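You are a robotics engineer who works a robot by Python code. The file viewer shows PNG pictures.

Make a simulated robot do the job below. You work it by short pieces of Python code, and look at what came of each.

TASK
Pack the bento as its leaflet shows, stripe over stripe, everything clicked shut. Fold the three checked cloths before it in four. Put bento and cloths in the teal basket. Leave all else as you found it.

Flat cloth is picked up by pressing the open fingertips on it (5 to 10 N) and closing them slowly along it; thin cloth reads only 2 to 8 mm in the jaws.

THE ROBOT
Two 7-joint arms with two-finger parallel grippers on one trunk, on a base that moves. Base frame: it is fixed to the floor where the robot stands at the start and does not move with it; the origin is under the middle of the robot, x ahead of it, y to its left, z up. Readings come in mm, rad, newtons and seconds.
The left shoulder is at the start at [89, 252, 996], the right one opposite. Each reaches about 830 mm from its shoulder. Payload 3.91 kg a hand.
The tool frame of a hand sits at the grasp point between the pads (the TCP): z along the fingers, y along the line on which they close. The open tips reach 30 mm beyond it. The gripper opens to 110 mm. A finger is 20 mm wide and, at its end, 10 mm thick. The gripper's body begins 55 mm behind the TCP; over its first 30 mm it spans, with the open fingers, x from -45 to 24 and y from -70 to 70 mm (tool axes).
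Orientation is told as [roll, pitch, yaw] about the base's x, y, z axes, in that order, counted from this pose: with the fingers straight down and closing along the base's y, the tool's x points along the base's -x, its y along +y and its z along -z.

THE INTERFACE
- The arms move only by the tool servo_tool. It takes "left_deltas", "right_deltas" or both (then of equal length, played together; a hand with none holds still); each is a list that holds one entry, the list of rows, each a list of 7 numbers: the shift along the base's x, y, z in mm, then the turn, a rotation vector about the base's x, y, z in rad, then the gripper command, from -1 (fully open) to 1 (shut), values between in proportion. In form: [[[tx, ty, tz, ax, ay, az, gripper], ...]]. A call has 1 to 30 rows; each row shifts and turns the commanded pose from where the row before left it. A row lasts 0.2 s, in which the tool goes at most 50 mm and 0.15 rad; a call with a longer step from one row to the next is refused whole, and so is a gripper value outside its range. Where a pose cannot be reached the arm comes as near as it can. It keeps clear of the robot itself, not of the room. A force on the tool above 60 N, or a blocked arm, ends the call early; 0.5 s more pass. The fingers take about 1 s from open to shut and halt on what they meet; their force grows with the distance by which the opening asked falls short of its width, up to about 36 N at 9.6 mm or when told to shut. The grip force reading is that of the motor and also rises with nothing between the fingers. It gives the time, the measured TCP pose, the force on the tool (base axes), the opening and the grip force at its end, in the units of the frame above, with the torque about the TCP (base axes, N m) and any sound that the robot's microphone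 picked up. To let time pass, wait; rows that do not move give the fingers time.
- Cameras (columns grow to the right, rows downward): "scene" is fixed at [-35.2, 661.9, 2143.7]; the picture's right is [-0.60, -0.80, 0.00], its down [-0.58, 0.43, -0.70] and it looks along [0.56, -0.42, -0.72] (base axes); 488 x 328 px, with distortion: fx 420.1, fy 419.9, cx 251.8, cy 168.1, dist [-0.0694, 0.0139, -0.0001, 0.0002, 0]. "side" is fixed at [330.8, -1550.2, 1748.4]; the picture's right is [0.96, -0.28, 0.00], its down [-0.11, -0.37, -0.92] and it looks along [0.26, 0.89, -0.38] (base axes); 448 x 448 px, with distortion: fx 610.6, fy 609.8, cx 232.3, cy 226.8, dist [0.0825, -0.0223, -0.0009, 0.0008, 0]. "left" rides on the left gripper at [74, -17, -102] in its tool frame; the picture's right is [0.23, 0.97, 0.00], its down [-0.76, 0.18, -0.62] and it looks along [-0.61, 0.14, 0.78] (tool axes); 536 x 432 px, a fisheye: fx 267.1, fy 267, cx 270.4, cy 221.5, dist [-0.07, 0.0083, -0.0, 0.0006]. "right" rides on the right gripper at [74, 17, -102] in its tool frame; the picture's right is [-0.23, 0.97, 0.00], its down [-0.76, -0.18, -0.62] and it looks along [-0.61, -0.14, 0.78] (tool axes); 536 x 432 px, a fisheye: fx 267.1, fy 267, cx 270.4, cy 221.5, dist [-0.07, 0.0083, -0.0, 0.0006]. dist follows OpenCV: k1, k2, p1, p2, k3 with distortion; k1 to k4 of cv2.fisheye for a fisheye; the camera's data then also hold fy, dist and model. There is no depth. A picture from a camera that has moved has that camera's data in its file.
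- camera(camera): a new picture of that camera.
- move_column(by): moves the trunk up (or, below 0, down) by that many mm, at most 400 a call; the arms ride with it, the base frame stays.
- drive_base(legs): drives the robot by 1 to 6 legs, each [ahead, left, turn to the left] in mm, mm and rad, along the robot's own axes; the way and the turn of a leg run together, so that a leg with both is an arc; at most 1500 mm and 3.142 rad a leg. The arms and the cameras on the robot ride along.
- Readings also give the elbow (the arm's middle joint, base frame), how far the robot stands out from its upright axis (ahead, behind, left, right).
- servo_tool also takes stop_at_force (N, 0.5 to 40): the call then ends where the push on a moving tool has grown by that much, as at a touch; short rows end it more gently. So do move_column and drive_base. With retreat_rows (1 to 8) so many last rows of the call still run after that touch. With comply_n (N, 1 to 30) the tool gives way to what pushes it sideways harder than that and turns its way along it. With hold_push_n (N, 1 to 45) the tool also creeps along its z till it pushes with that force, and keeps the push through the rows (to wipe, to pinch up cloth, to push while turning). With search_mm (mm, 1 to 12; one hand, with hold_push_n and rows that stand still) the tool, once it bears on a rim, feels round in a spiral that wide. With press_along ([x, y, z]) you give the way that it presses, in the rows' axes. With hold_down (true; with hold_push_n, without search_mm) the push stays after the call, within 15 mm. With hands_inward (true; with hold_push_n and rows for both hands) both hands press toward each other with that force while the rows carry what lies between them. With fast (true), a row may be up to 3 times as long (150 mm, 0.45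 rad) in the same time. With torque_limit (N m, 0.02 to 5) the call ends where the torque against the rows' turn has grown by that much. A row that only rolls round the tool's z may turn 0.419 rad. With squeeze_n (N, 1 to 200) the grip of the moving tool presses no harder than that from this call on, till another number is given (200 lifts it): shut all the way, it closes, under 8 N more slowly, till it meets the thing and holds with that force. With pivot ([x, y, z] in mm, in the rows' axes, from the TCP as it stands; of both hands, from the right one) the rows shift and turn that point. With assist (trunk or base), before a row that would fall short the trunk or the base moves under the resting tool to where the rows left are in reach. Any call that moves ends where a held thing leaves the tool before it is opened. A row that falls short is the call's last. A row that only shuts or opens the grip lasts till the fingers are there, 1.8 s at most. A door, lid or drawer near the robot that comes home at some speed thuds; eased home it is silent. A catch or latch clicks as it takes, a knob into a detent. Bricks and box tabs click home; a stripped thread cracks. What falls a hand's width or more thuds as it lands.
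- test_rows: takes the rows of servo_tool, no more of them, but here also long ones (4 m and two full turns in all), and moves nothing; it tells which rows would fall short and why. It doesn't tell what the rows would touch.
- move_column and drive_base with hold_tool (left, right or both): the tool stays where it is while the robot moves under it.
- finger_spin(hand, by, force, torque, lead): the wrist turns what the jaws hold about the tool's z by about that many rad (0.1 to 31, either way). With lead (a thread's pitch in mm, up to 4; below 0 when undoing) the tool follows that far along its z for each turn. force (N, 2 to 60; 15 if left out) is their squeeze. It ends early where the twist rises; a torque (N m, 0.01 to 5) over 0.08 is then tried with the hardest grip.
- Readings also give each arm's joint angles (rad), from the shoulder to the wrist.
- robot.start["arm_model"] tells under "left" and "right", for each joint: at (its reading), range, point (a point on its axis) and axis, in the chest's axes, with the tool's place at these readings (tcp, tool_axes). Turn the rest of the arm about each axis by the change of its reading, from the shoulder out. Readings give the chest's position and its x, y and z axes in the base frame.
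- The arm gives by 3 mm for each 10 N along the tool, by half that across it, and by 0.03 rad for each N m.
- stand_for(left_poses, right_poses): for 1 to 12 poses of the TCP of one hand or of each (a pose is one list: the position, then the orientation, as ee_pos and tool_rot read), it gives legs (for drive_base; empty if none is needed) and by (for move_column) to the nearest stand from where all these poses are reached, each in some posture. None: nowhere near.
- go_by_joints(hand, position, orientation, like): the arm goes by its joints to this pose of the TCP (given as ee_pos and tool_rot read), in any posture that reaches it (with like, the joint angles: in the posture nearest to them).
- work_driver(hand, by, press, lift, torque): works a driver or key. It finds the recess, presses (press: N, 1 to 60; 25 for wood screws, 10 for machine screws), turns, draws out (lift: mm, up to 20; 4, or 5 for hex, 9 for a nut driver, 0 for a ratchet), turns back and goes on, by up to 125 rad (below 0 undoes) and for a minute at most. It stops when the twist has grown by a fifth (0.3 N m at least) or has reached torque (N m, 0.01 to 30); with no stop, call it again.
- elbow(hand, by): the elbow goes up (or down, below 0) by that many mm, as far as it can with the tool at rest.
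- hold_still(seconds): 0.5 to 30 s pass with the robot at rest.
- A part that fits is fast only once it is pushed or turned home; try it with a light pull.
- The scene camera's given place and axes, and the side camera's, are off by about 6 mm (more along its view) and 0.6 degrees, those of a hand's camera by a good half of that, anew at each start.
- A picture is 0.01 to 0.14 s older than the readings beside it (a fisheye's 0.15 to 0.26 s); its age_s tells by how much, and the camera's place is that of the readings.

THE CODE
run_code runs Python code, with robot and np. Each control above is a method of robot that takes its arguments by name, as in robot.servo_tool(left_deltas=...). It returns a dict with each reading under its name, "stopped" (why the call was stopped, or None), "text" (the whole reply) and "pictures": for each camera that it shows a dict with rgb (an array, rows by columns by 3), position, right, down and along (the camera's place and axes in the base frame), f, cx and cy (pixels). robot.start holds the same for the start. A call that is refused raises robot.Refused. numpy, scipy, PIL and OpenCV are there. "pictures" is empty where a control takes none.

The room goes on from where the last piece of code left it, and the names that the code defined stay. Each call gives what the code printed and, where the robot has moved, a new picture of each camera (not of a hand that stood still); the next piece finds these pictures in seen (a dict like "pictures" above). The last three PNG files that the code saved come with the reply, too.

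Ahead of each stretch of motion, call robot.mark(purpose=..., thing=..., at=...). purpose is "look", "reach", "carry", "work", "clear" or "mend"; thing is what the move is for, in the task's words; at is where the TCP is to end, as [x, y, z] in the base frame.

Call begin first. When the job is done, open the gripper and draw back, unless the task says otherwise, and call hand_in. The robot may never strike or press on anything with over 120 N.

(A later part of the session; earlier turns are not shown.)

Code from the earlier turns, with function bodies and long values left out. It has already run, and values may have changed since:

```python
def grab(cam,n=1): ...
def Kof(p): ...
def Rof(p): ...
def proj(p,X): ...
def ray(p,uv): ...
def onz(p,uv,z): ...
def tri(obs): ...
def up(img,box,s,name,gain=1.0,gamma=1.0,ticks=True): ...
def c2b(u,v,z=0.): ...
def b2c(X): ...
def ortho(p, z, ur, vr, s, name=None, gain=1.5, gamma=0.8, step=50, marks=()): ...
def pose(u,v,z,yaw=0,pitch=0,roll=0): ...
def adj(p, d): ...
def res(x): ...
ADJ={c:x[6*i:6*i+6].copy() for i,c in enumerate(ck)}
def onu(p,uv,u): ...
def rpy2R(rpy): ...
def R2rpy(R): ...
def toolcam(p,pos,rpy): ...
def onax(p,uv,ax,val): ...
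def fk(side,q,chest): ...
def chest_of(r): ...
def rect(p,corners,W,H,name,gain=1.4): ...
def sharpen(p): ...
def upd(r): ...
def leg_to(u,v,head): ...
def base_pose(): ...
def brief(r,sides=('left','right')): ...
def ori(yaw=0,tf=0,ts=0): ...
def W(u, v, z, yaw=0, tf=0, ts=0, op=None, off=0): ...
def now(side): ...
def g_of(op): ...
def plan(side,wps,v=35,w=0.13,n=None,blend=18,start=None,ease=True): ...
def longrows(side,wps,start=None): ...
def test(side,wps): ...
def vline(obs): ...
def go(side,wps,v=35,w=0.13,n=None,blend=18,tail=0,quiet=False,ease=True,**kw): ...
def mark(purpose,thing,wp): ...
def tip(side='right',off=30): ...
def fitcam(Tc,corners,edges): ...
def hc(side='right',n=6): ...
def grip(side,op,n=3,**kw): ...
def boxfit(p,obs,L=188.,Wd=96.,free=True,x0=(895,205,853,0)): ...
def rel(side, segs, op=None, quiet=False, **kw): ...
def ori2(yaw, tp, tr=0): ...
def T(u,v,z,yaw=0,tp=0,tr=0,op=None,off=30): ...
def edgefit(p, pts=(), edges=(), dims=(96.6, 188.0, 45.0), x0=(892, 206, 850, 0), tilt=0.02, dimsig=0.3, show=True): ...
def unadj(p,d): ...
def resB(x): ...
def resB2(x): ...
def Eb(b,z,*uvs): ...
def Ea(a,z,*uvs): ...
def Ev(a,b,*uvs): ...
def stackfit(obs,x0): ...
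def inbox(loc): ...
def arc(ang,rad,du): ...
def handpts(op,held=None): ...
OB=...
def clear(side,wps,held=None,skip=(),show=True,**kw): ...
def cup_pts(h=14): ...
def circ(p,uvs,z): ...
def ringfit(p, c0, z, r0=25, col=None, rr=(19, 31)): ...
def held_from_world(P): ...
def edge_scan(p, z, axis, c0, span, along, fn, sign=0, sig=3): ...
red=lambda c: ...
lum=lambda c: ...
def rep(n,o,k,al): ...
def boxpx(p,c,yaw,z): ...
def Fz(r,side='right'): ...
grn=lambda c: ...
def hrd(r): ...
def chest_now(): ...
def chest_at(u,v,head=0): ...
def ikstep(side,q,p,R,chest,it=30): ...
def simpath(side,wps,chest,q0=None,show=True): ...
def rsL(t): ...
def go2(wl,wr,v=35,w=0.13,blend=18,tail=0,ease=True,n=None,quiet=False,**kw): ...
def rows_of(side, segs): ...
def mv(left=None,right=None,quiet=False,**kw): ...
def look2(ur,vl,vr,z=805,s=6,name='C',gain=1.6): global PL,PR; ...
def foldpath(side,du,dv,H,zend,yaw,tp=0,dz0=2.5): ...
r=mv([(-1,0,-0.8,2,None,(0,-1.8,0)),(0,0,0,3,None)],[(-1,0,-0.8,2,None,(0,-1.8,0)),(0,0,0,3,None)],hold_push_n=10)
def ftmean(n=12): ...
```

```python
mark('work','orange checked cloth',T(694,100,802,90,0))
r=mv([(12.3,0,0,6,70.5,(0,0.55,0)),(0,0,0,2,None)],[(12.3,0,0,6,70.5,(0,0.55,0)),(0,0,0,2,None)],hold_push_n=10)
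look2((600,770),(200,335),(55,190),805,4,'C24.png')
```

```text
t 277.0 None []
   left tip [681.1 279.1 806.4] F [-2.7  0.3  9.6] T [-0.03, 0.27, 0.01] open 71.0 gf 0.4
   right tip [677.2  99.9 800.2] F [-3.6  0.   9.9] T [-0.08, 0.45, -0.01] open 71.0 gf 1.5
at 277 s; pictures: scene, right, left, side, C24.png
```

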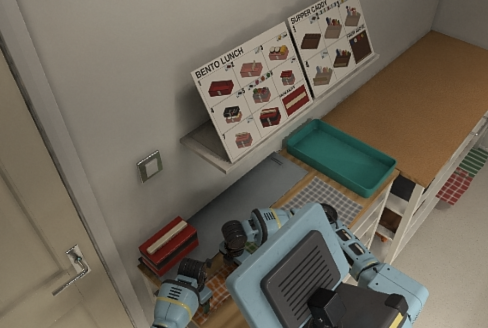

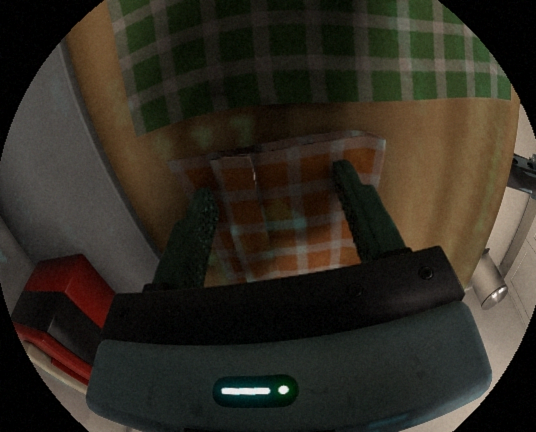

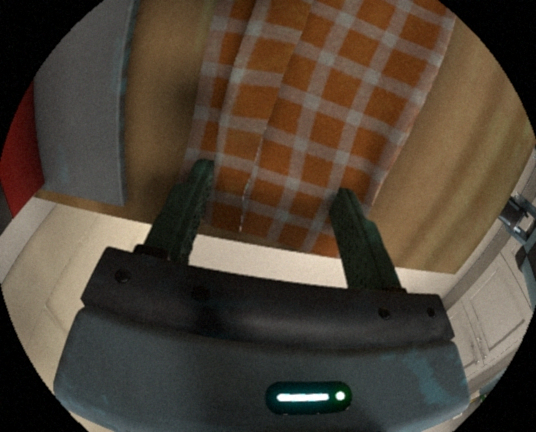

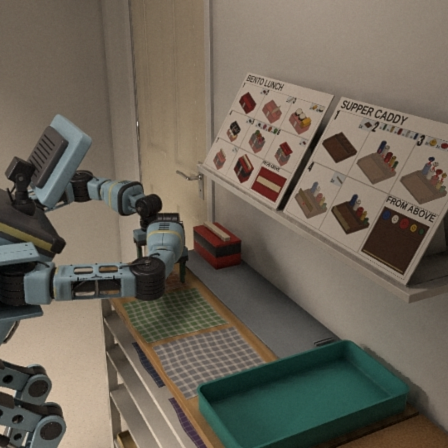

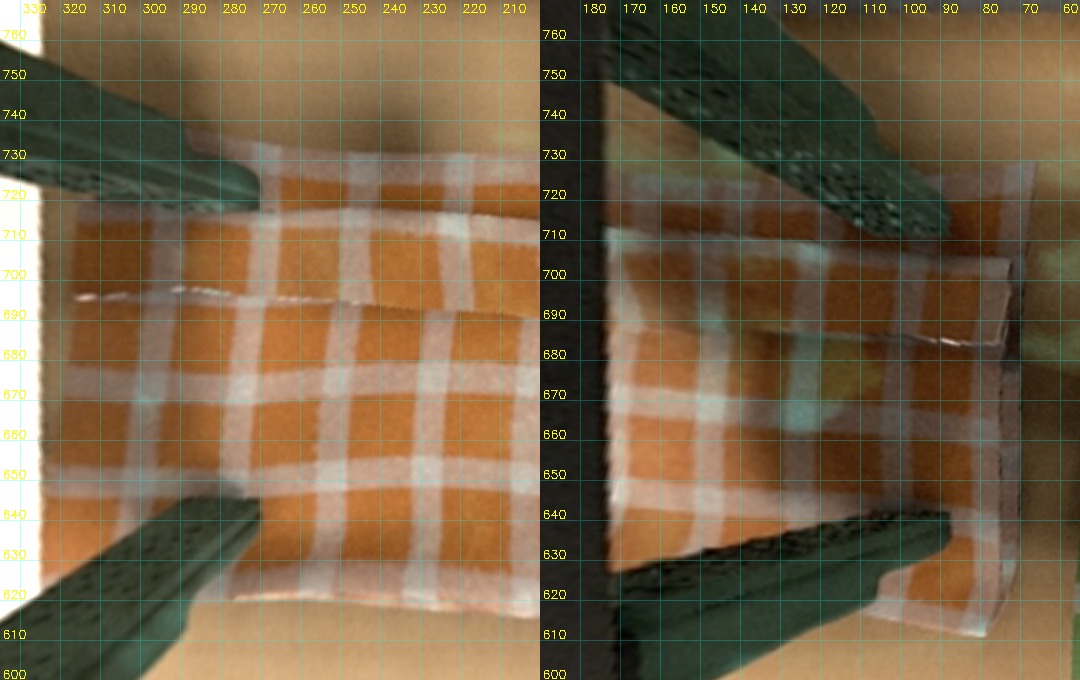

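```python
PL=hc('left',24); up(PL['rgb'],(170,60,330,250),6,'C25.png',2.2,0.8)
PR=hc('right',24); up(PR['rgb'],(160,120,400,240),4.6,'C26.png',2.8,0.8)
up(PR['rgb'],(195,135,285,195),12,'C27.png',3.2,0.8)
```

```text
at 277 s; pictures: C25.png, C26.png, C27.png
```

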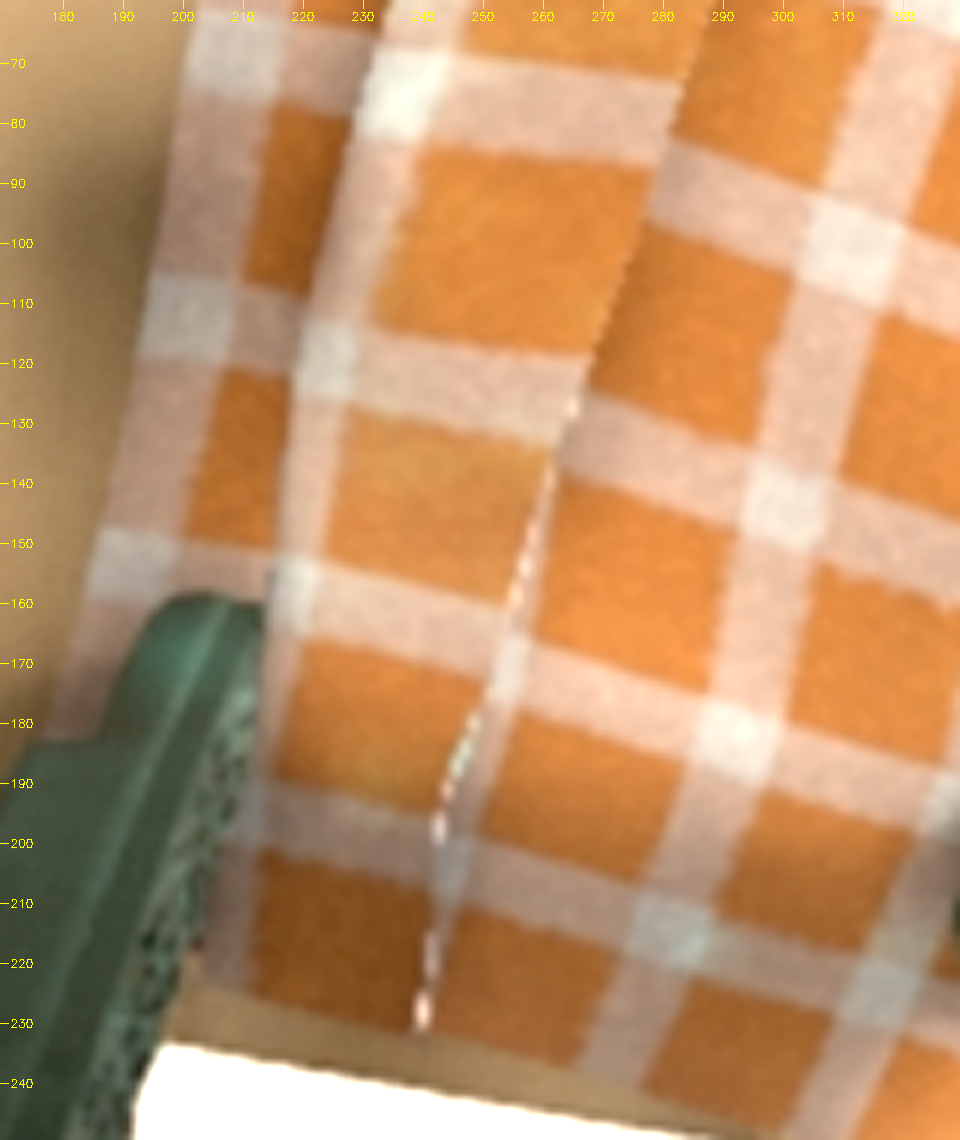

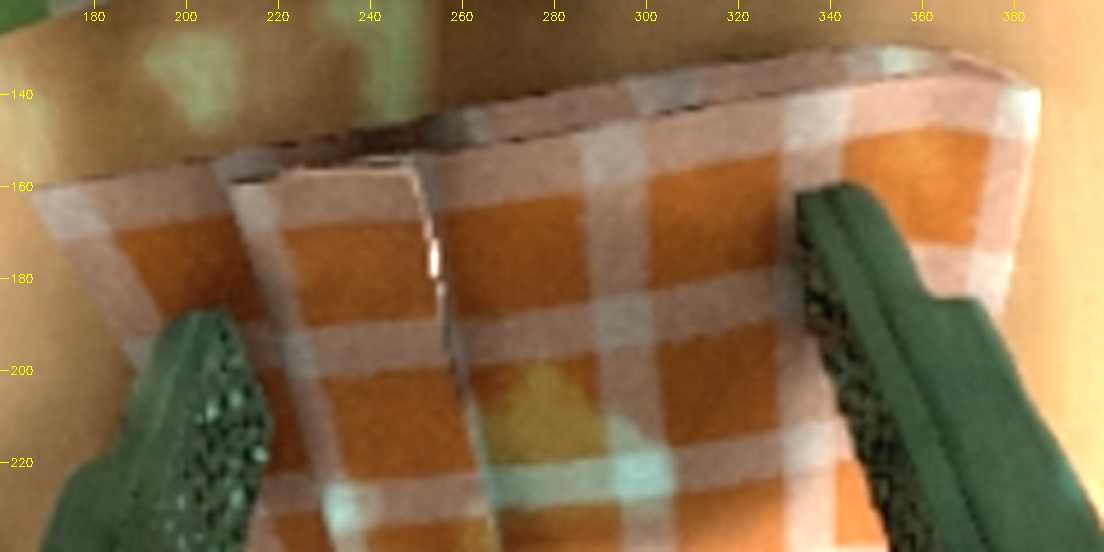

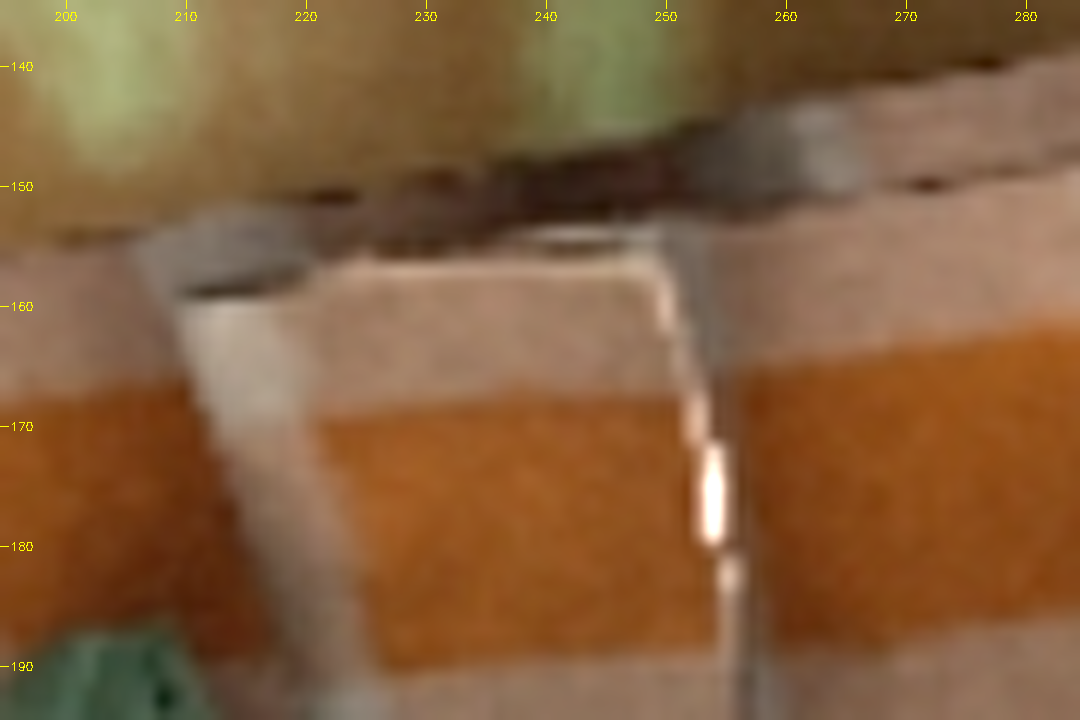

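```python
mark('mend','orange checked cloth',T(745,100,825,90,0))
# near pad edge now: centre - 35.5
tl,tr_=tip('left'),tip('right')
dl=(692.5+25)-tl[0]; dr=(681.5+25)-tr_[0]
r=mv([(-2,0,6,2,None,(0,0.5,0)),(dl+0.5,4,0,4,50,(0,0.8,0)),(0,0,-2,1,None),(0,0,0,2,None)],[(-2,0,6,2,None,(0,0.5,0)),(dr+0.5,-4,0,4,50,(0,0.8,0)),(0,0,-2,1,None),(0,0,0,2,None)]); brief(r)
look2((640,770),(220,335),(55,170),805,4.6,'C28.png')
```

```text
t 278.9 None []
   left tip [717.9 283.2 806.4] F [0.4 0.5 1.9] T [0.02, 0.06, -0.02] open 50.4 gf 0.1
   right tip [706.4  95.4 800.3] F [-0.3 -0.1  2.6] T [-0.03, 0.01, 0.02] open 49.9 gf 0.0
t 278.9 stopped: None
  left uvz [718.1 283.3 836.4] rpy_c [ 0.3  0.1 90. ] F_uvz [0.4 0.5 1.9] T [0.02, 0.06, -0.02] open 50.4 gf 0.1 q [2.32, 0.31, -1.68, 1.3, -1.43, 1.54, -0.58] elb [ 526.5  524.7 1034. ]
  right uvz [706.4  95.6 830.3] rpy_c [ 0.   0.4 90.1] F_uvz [-0.3 -0.1  2.6] T [-0.03, 0.01, 0.02] open 49.9 gf 0.0 q [2.14, 0.36, -1.41, 1.39, 1.49, -1.7, -0.57] elb [ 517.6 -144.4  982.9]
  | left joints allow a turn about the tool's z of: [2.443, -3.665] | right joints allow a turn about the tool's z of: [3.665, -2.443] | stops so far: 1
at 279 s; pictures: scene, right, left, side, C28.png
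```

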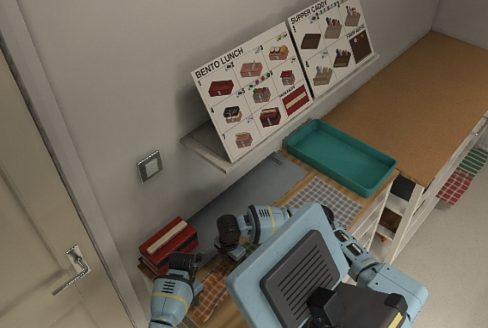

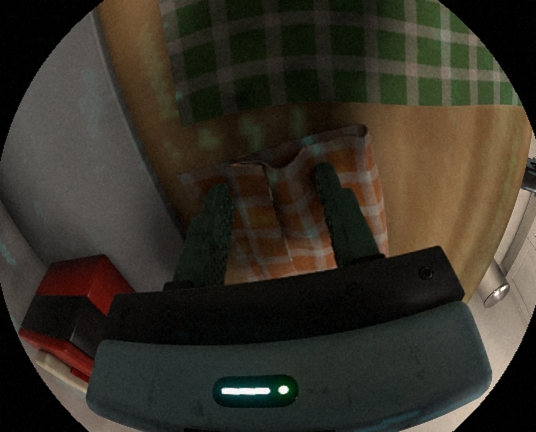

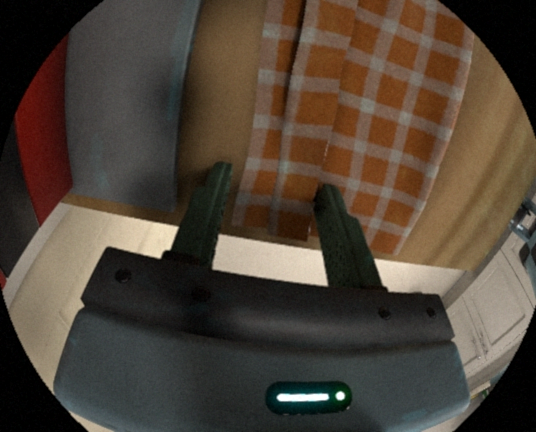

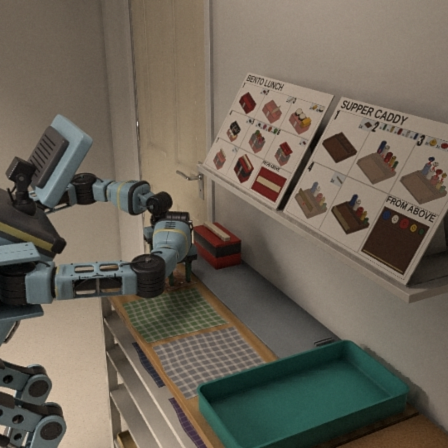

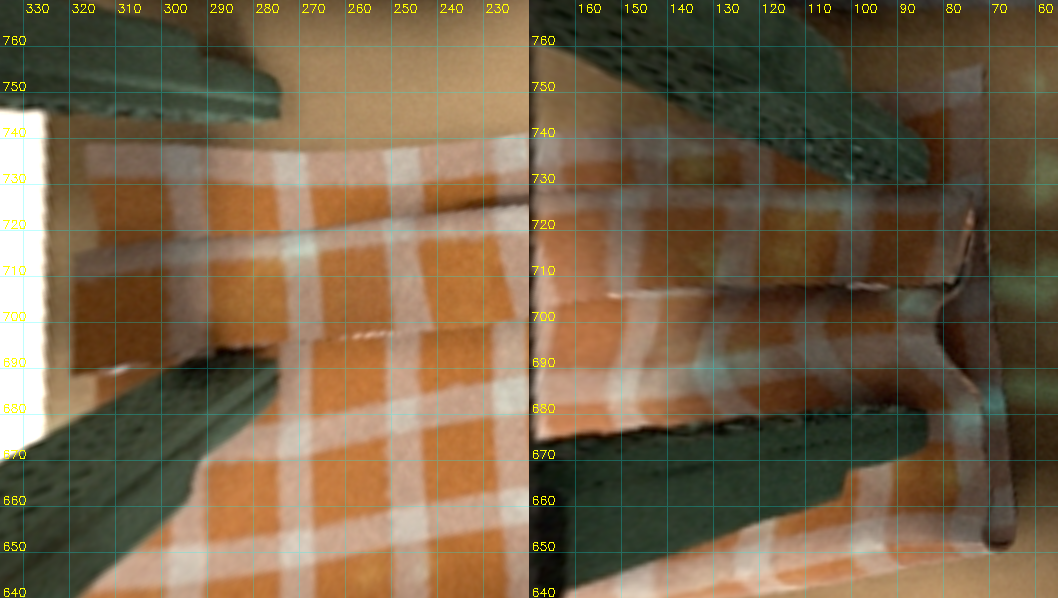

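```python
r=mv(right=[(-14,3.5,0,8,95),(0,0,0,2,None)])
look2((600,770),(200,335),(55,190),804,4,'C29.png')
```

```text
t 281.0 None []
   right tip [693.6  99.3 800.1] F [ 1.1 -0.   2.7] T [0.0, 0.0, 0.01] open 95.2 gf 0.0
at 281 s; pictures: scene, right, side, C29.png
```

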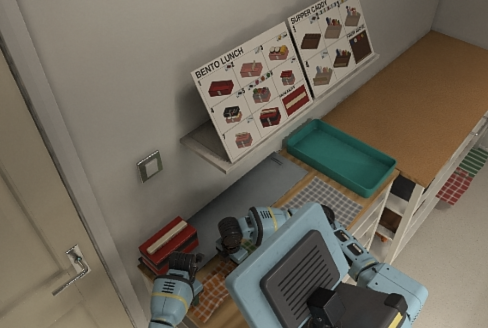

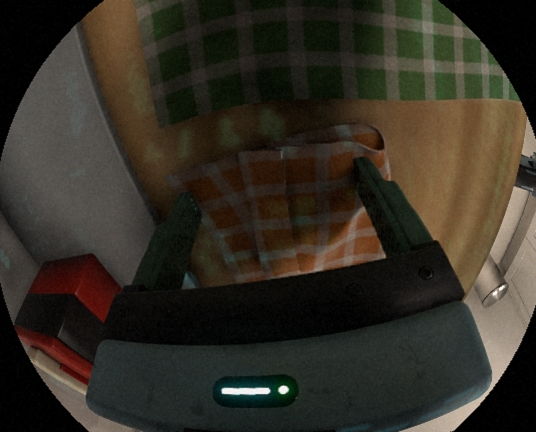

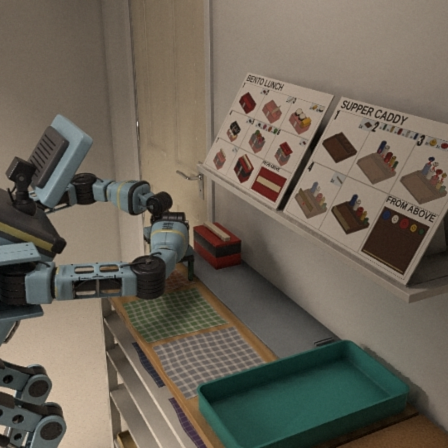

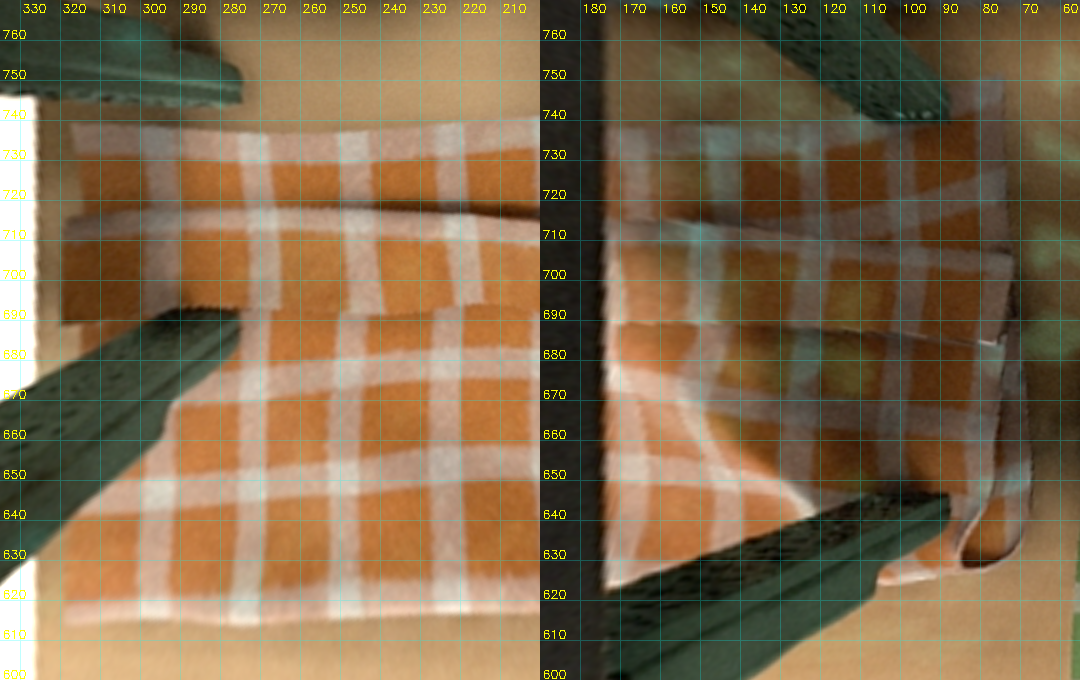

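```python
r=mv(left=[(0.5,0,1.3,1,None),(3,0,0.4,1,None),(2,0,3.5,1,None),(4,0,5,1,None),(5,0,5,1,None),(6,0,4,1,None),(8,0,2,1,None),(6,0,0,1,None),(0,0,0,2,None)])
look2((600,780),(200,335),(55,190),804,4,'C30.png')
```

```text
t 283.1 None []
   left tip [751.7 283.4 826.9] F [ 0.   0.1 -0.1] T [-0.02, 0.0, 0.0] open 50.4 gf 0.1
at 283 s; pictures: scene, left, side, C30.png
```

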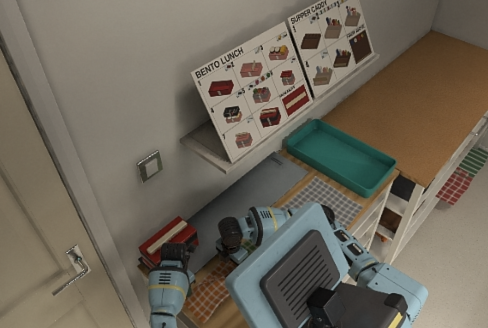

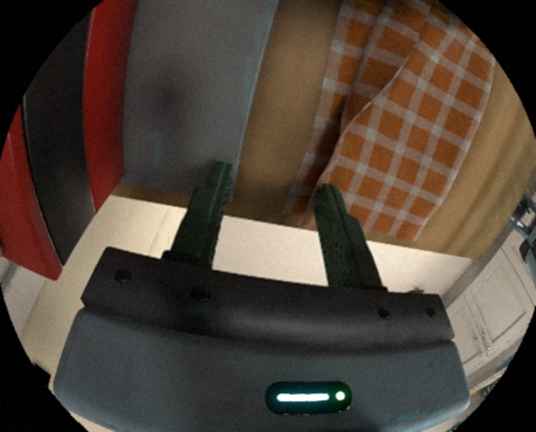

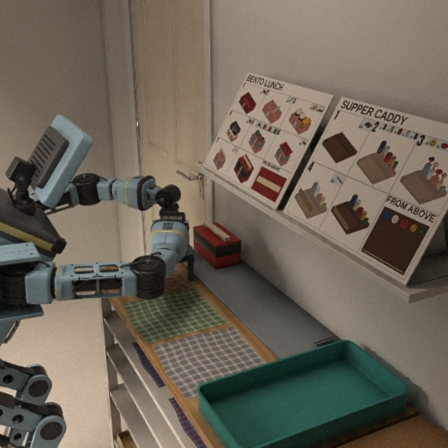

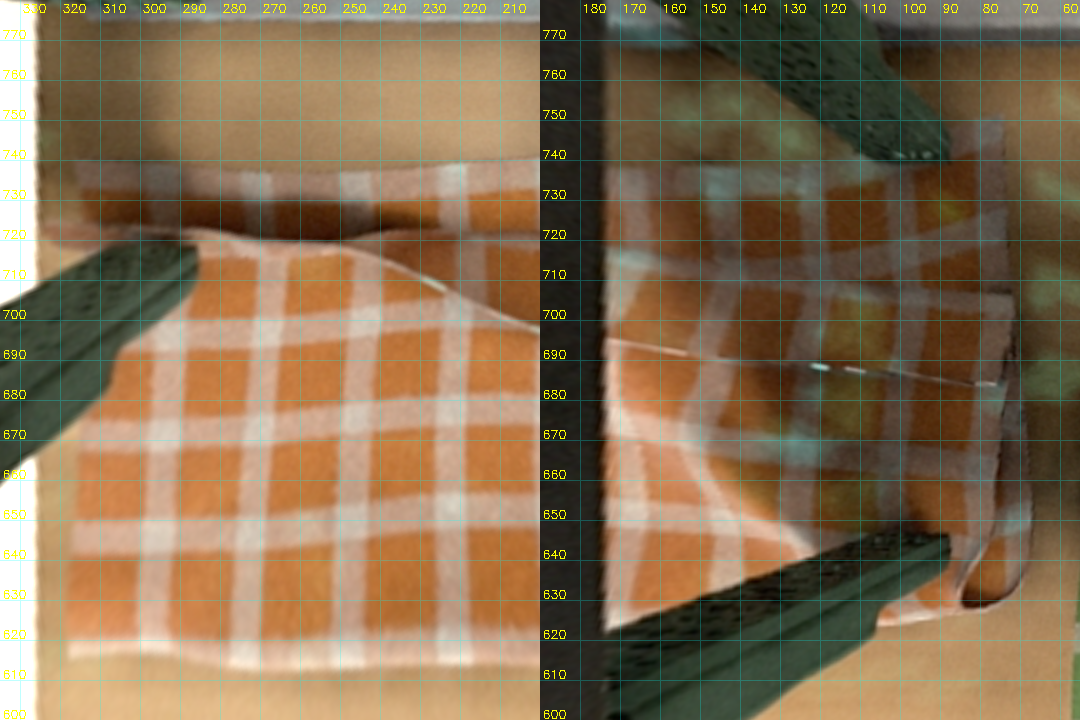

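```python
tr_=tip('right'); dr=(680.5+25)-tr_[0]
r=mv(right=[(0,0,9,2,None,(0,-0.8,0)),(dr-0.8,-3,0,5,50,(0,-0.7,0)),(0,0,0,1,None)]); 
r=mv(right=[(0,0,-9,5,None)],stop_at_force=2)
brief(r,('right',))
look2((600,780),(200,335),(55,190),803,4,'C31.png')
```

```text
t 284.9 None []
   right tip [704.8  96.  808.4] F [-0.2  0.1 -0.1] T [-0.03, -0.03, 0.01] open 50.4 gf 0.1
t 286.6 stopped in row 5 (right hand): the force on the tool changed by as much as was asked; the commanded pose now lies on the row's line, as far along as the tool got []
   right tip [704.8  96.1 801.5] F [0.1 0.1 1.1] T [0.0, 0.01, 0.01] open 50.4 gf 0.1
t 286.6 stopped: stopped in row 5 (right hand): the force on the tool changed by as much as was asked; the commanded pose now lies on the row's line, as far along as the tool got
  right uvz [704.2  96.1 831.5] rpy_c [-1.2 -0.1 90.2] F_uvz [0.1 0.1 1.1] T [0.0, 0.01, 0.01] open 50.4 gf 0.1 q [2.13, 0.38, -1.4, 1.42, 1.47, -1.7, -0.55] elb [ 516.1 -148.4  981.1]
  | right joints allow a turn about the tool's z of: [3.665, -2.443] | stops so far: 1 | stopped in row 5 (right hand): the force on the tool changed by as much as was asked; the commanded pose now lies on the row's line, as far along as the tool got
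at 287 s; pictures: scene, right, side, C31.png
```

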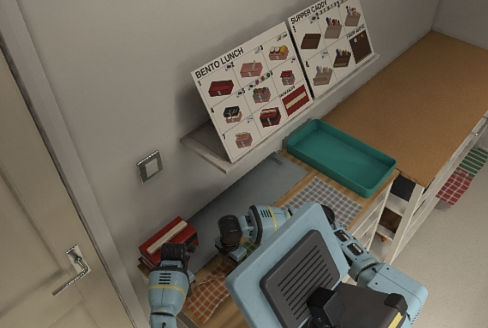

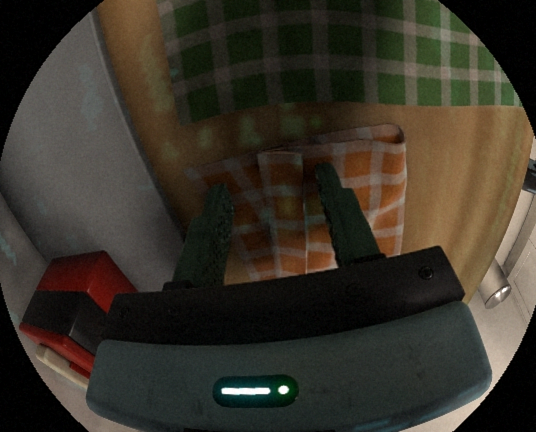

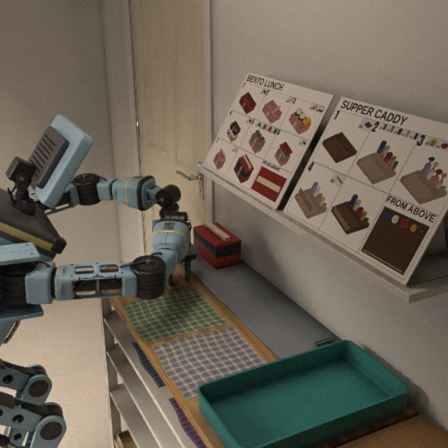

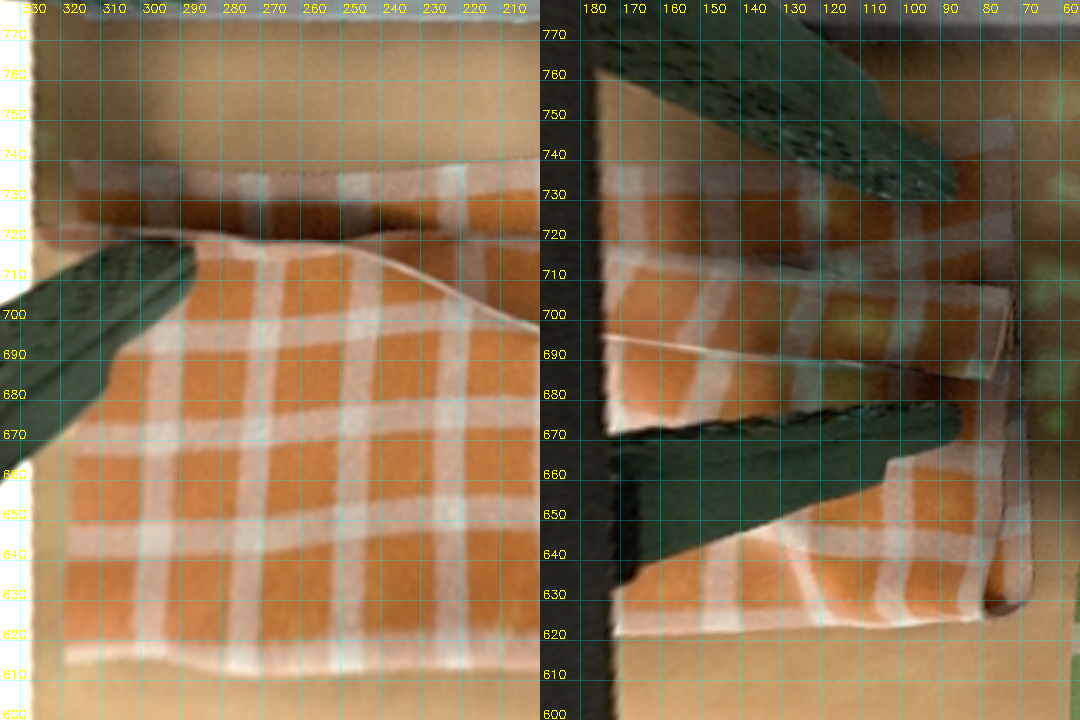

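```python
R_=[(0.5,0,1.3,1,None),(16,0,0.4,3,None),(2.5,0,3.5,1,None),(4,0,5,1,None),(5,0,5,1,None),(6,0,4,1,None),(8,0,2,1,None),(10,0,-1,1,None),(0,0,0,3,None)]
L_=[(0,0,0,7,None),(12,0,-2,3,None),(0,0,0,3,None)]
r=mv(L_,R_)
look2((600,780),(200,335),(55,190),803,4,'C32.png')
```

```text
t 289.3 None []
   left tip [763.8 283.8 824.6] F [ 0.4 -0.1  0.2] T [0.01, 0.05, 0.01] open 50.4 gf 0.0
   right tip [757.1  95.8 821.5] F [-0.2  0.1  0. ] T [-0.02, -0.04, 0.01] open 50.4 gf 0.1
at 289 s; pictures: scene, right, left, side, C32.png
```

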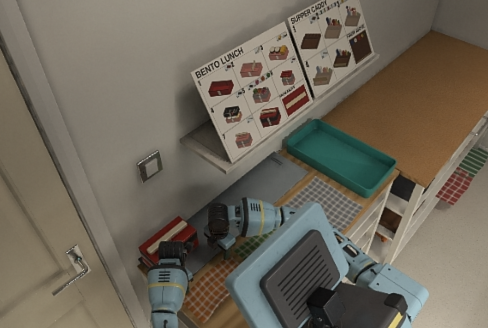

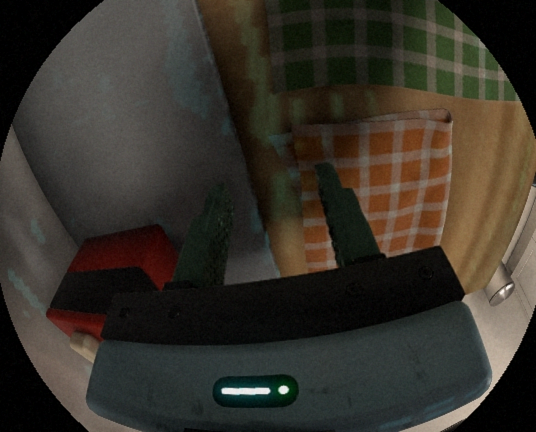

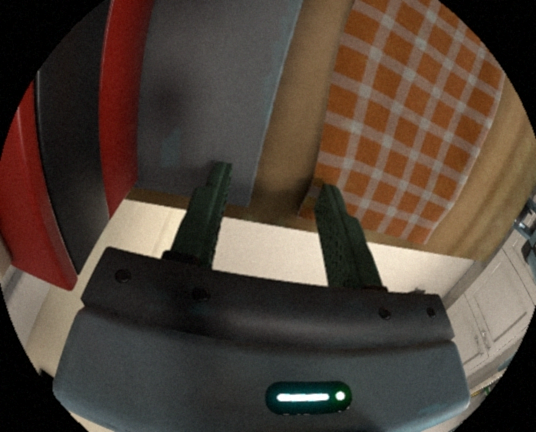

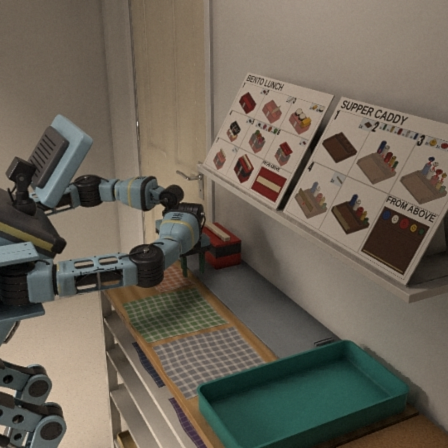

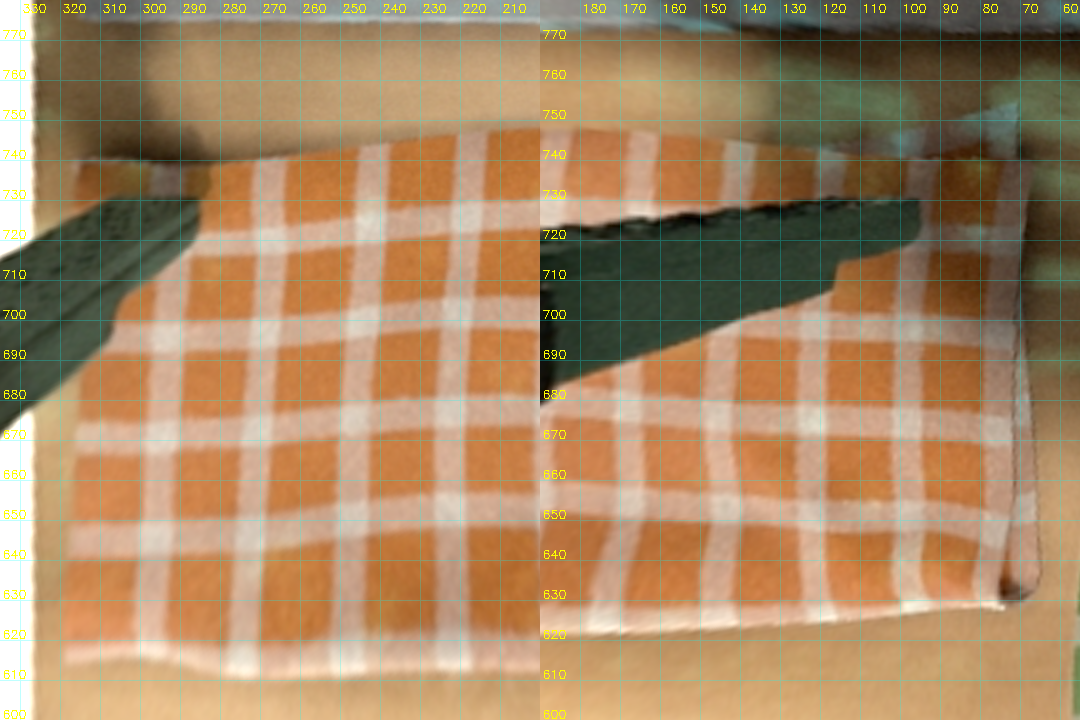

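```python
mark('reach','orange checked cloth',T(683,193,802,0,0))
wl=[T(735,310,862,90,0,op=48),T(600,390,880,90,0,op=36)]; wr=[T(735,110,850,72,0,op=48),T(683,193,835,0,0,op=44)]
print(clear('left',wl),clear('right',wr))
go2(wl,wr,v=35,w=0.14,tail=2)
PR=hc('right',8); ortho(PR,802,(590,780),(40,345),3.6,'C33.png',1.8,0.8,step=10)
```

```text
clearance {'counter': 21.8, 'mat': 14.8}
clearance {'counter': 18.1, 'mat': 12.3}
14.844515783600968 12.310553217535357
t 292.5 stopped: None
  left uvz [600.1 390.1 909.8] rpy_c [-0.2 -0.2 89.8] F_uvz [ 0.1 -0.   0.4] T [-0.01, 0.01, 0.0] open 37.2 gf 0.1 q [2.48, 0.76, -1.61, 1.92, -1.33, 1.65, -0.4] elb [ 454.7  659.3 1067.9]
  right uvz [682.6 193.7 865.1] rpy_c [-0.1 -0.2 -0.1] F_uvz [-1.5 -0.9  5. ] T [0.11, -0.26, -0.02] open 44.5 gf 0.1 q [2.17, 0.13, -1.34, 1.3, 1.47, -1.78, 1.14] elb [531.  -67.7 993. ]
  | left joints allow a turn about the tool's z of: [2.618, -3.491] | right joints allow a turn about the tool's z of: [1.92, -4.014] | stops so far: 1
  tips [600.2 390.2 879.8] [682.7 193.6 835.1]
at 293 s; pictures: scene, right, left, side, C33.png
```

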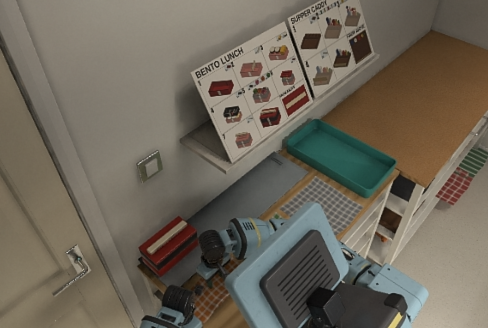

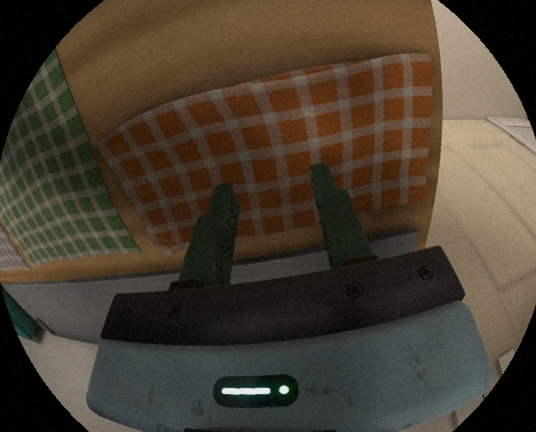

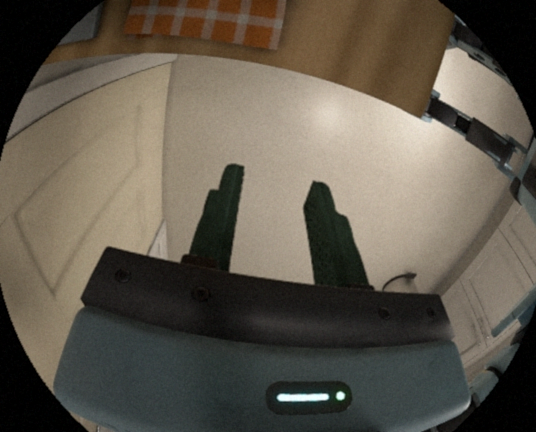

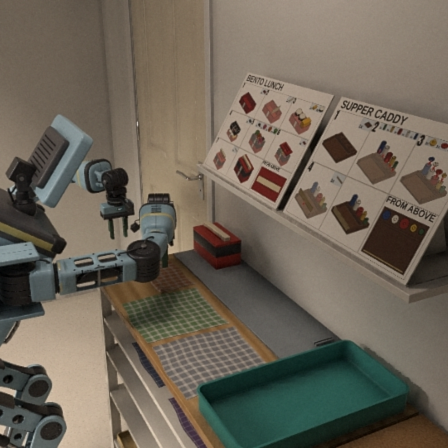

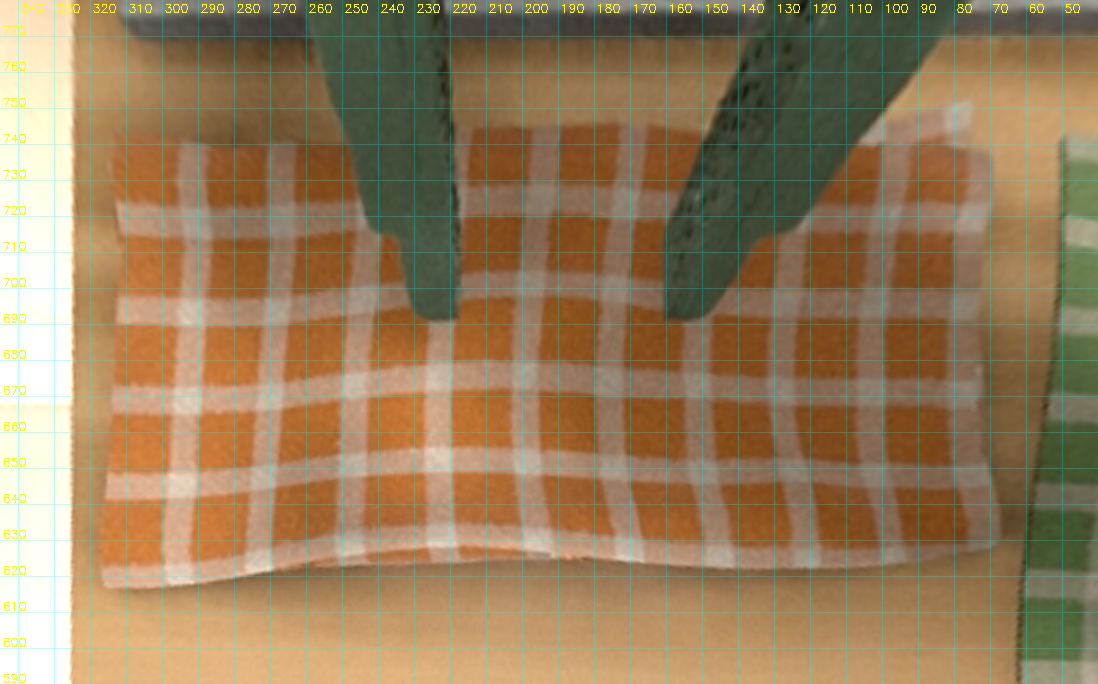

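```python
r=mv(right=[(2.3,0.5,-24,2,None)],quiet=True)
r=mv(right=[(0,0,-12,5,None)],stop_at_force=3)
mark('work','orange checked cloth',T(685,100,810,0,0))
r=mv(right=[(0,0,0,2,None),(0,0,0,10,0),(0,0,0,2,0)],hold_push_n=7)
PR=hc('right',8); up(PR['rgb'],(80,40,460,290),2.8,'C34.png',1.8,0.8)
ortho(PR,802,(590,780),(40,345),3.6,'C35.png',1.8,0.8,step=10)
```

```text
t 295.1 stopped in row 5 (right hand): the force on the tool changed by as much as was asked; the commanded pose now lies on the row's line, as far along as the tool got []
   right tip [684.9 193.8 800.8] F [ 0.1 -0.   0.5] T [0.0, 0.01, -0.01] open 44.5 gf 0.1
t 304.5 None []
   right tip [685.2 193.5 800.4] F [ 0.1 -0.3  7.4] T [-0.06, -0.01, 0.01] open 6.2 gf 4.6
at 305 s; pictures: scene, right, side, C34.png, C35.png
```

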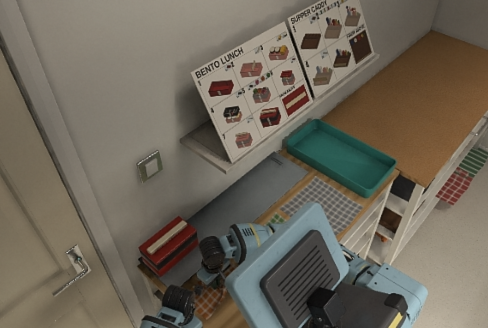

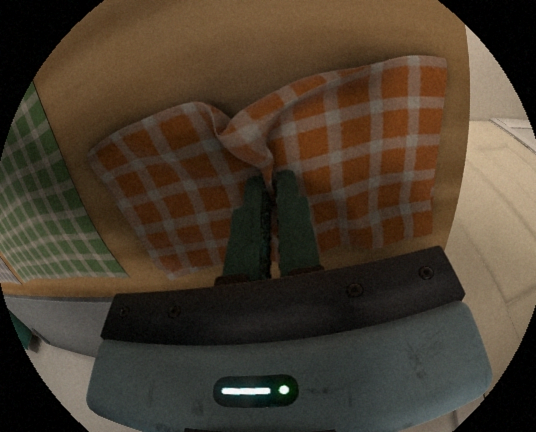

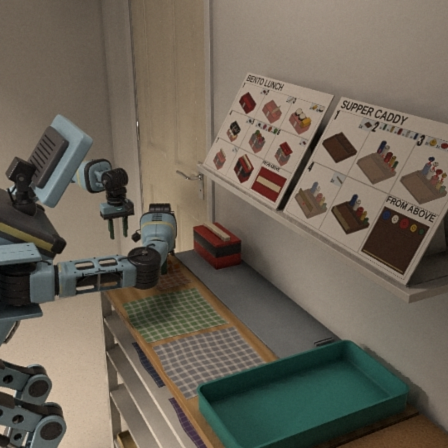

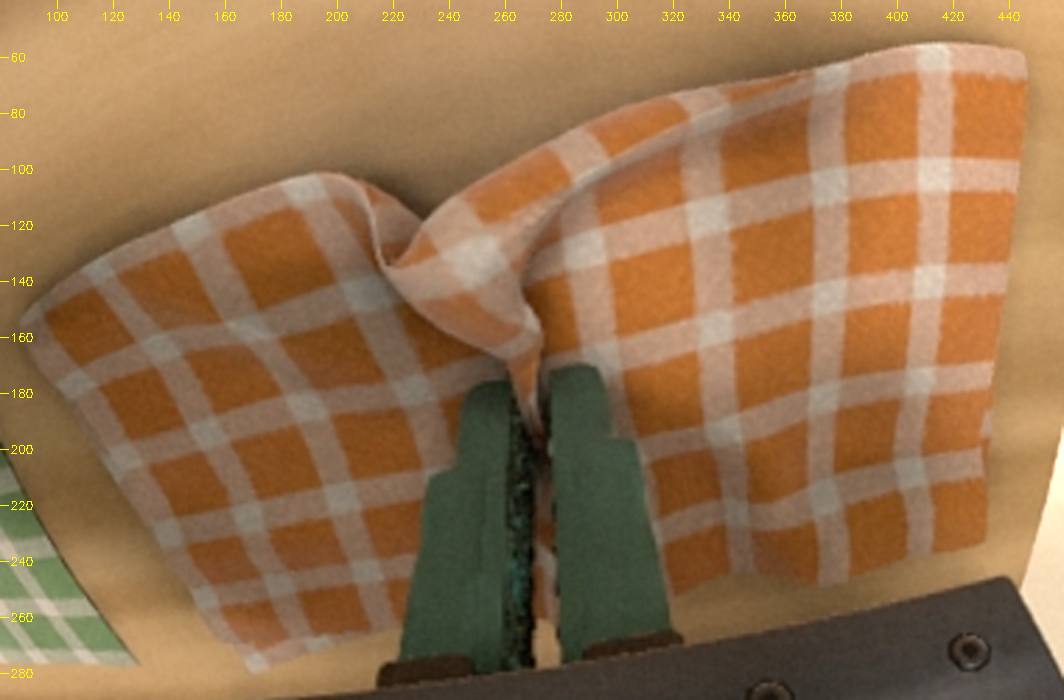

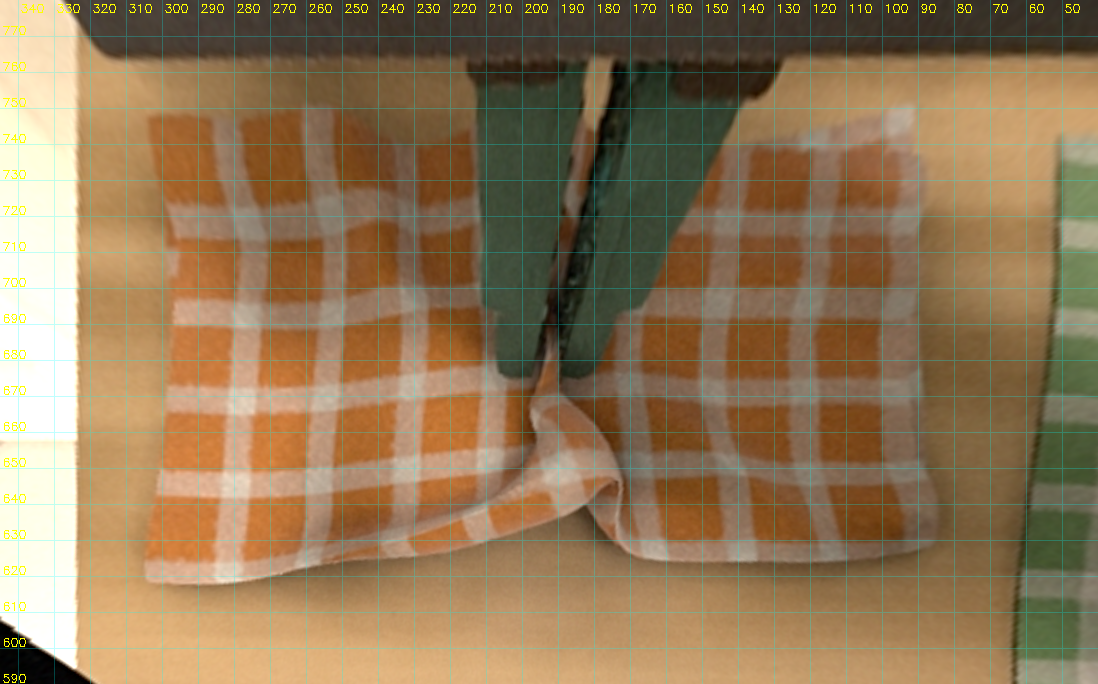

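```python
go('right',[T(685,194,850,0,0,op=0),T(684,205,925,0,0,op=0)],v=18,blend=10,tail=2)
PR=hc('right',8); up(PR['rgb'],(150,60,400,290),4,'C36.png',1.8,0.8)
sd=adj(grab('side',10),ADJ['D']); up(sd['rgb'],(110,220,210,310),10,'C37.png',1.3,0.8)
sc=adj(grab('scene',10),ADJ['S']); up(sc['rgb'],(160,225,270,328),9,'C38.png',1.3,0.8)
```

```text
t 306.8 stopped: None
  right uvz [684.1 205.  951.5] rpy_c [ 0.1  0.1 -0.1] F_uvz [ 0.3  0.  -0.5] T [0.01, 0.06, -0.02] open 3.1 gf 36.0 q [2.36, 0.07, -1.36, 1.16, 1.64, -1.83, 1.11] elb [ 525.1  -47.1 1059. ]
  | right joints allow a turn about the tool's z of: [1.92, -4.014] | stops so far: 1
at 309 s; pictures: scene, right, side, C36.png, C37.png, C38.png
```

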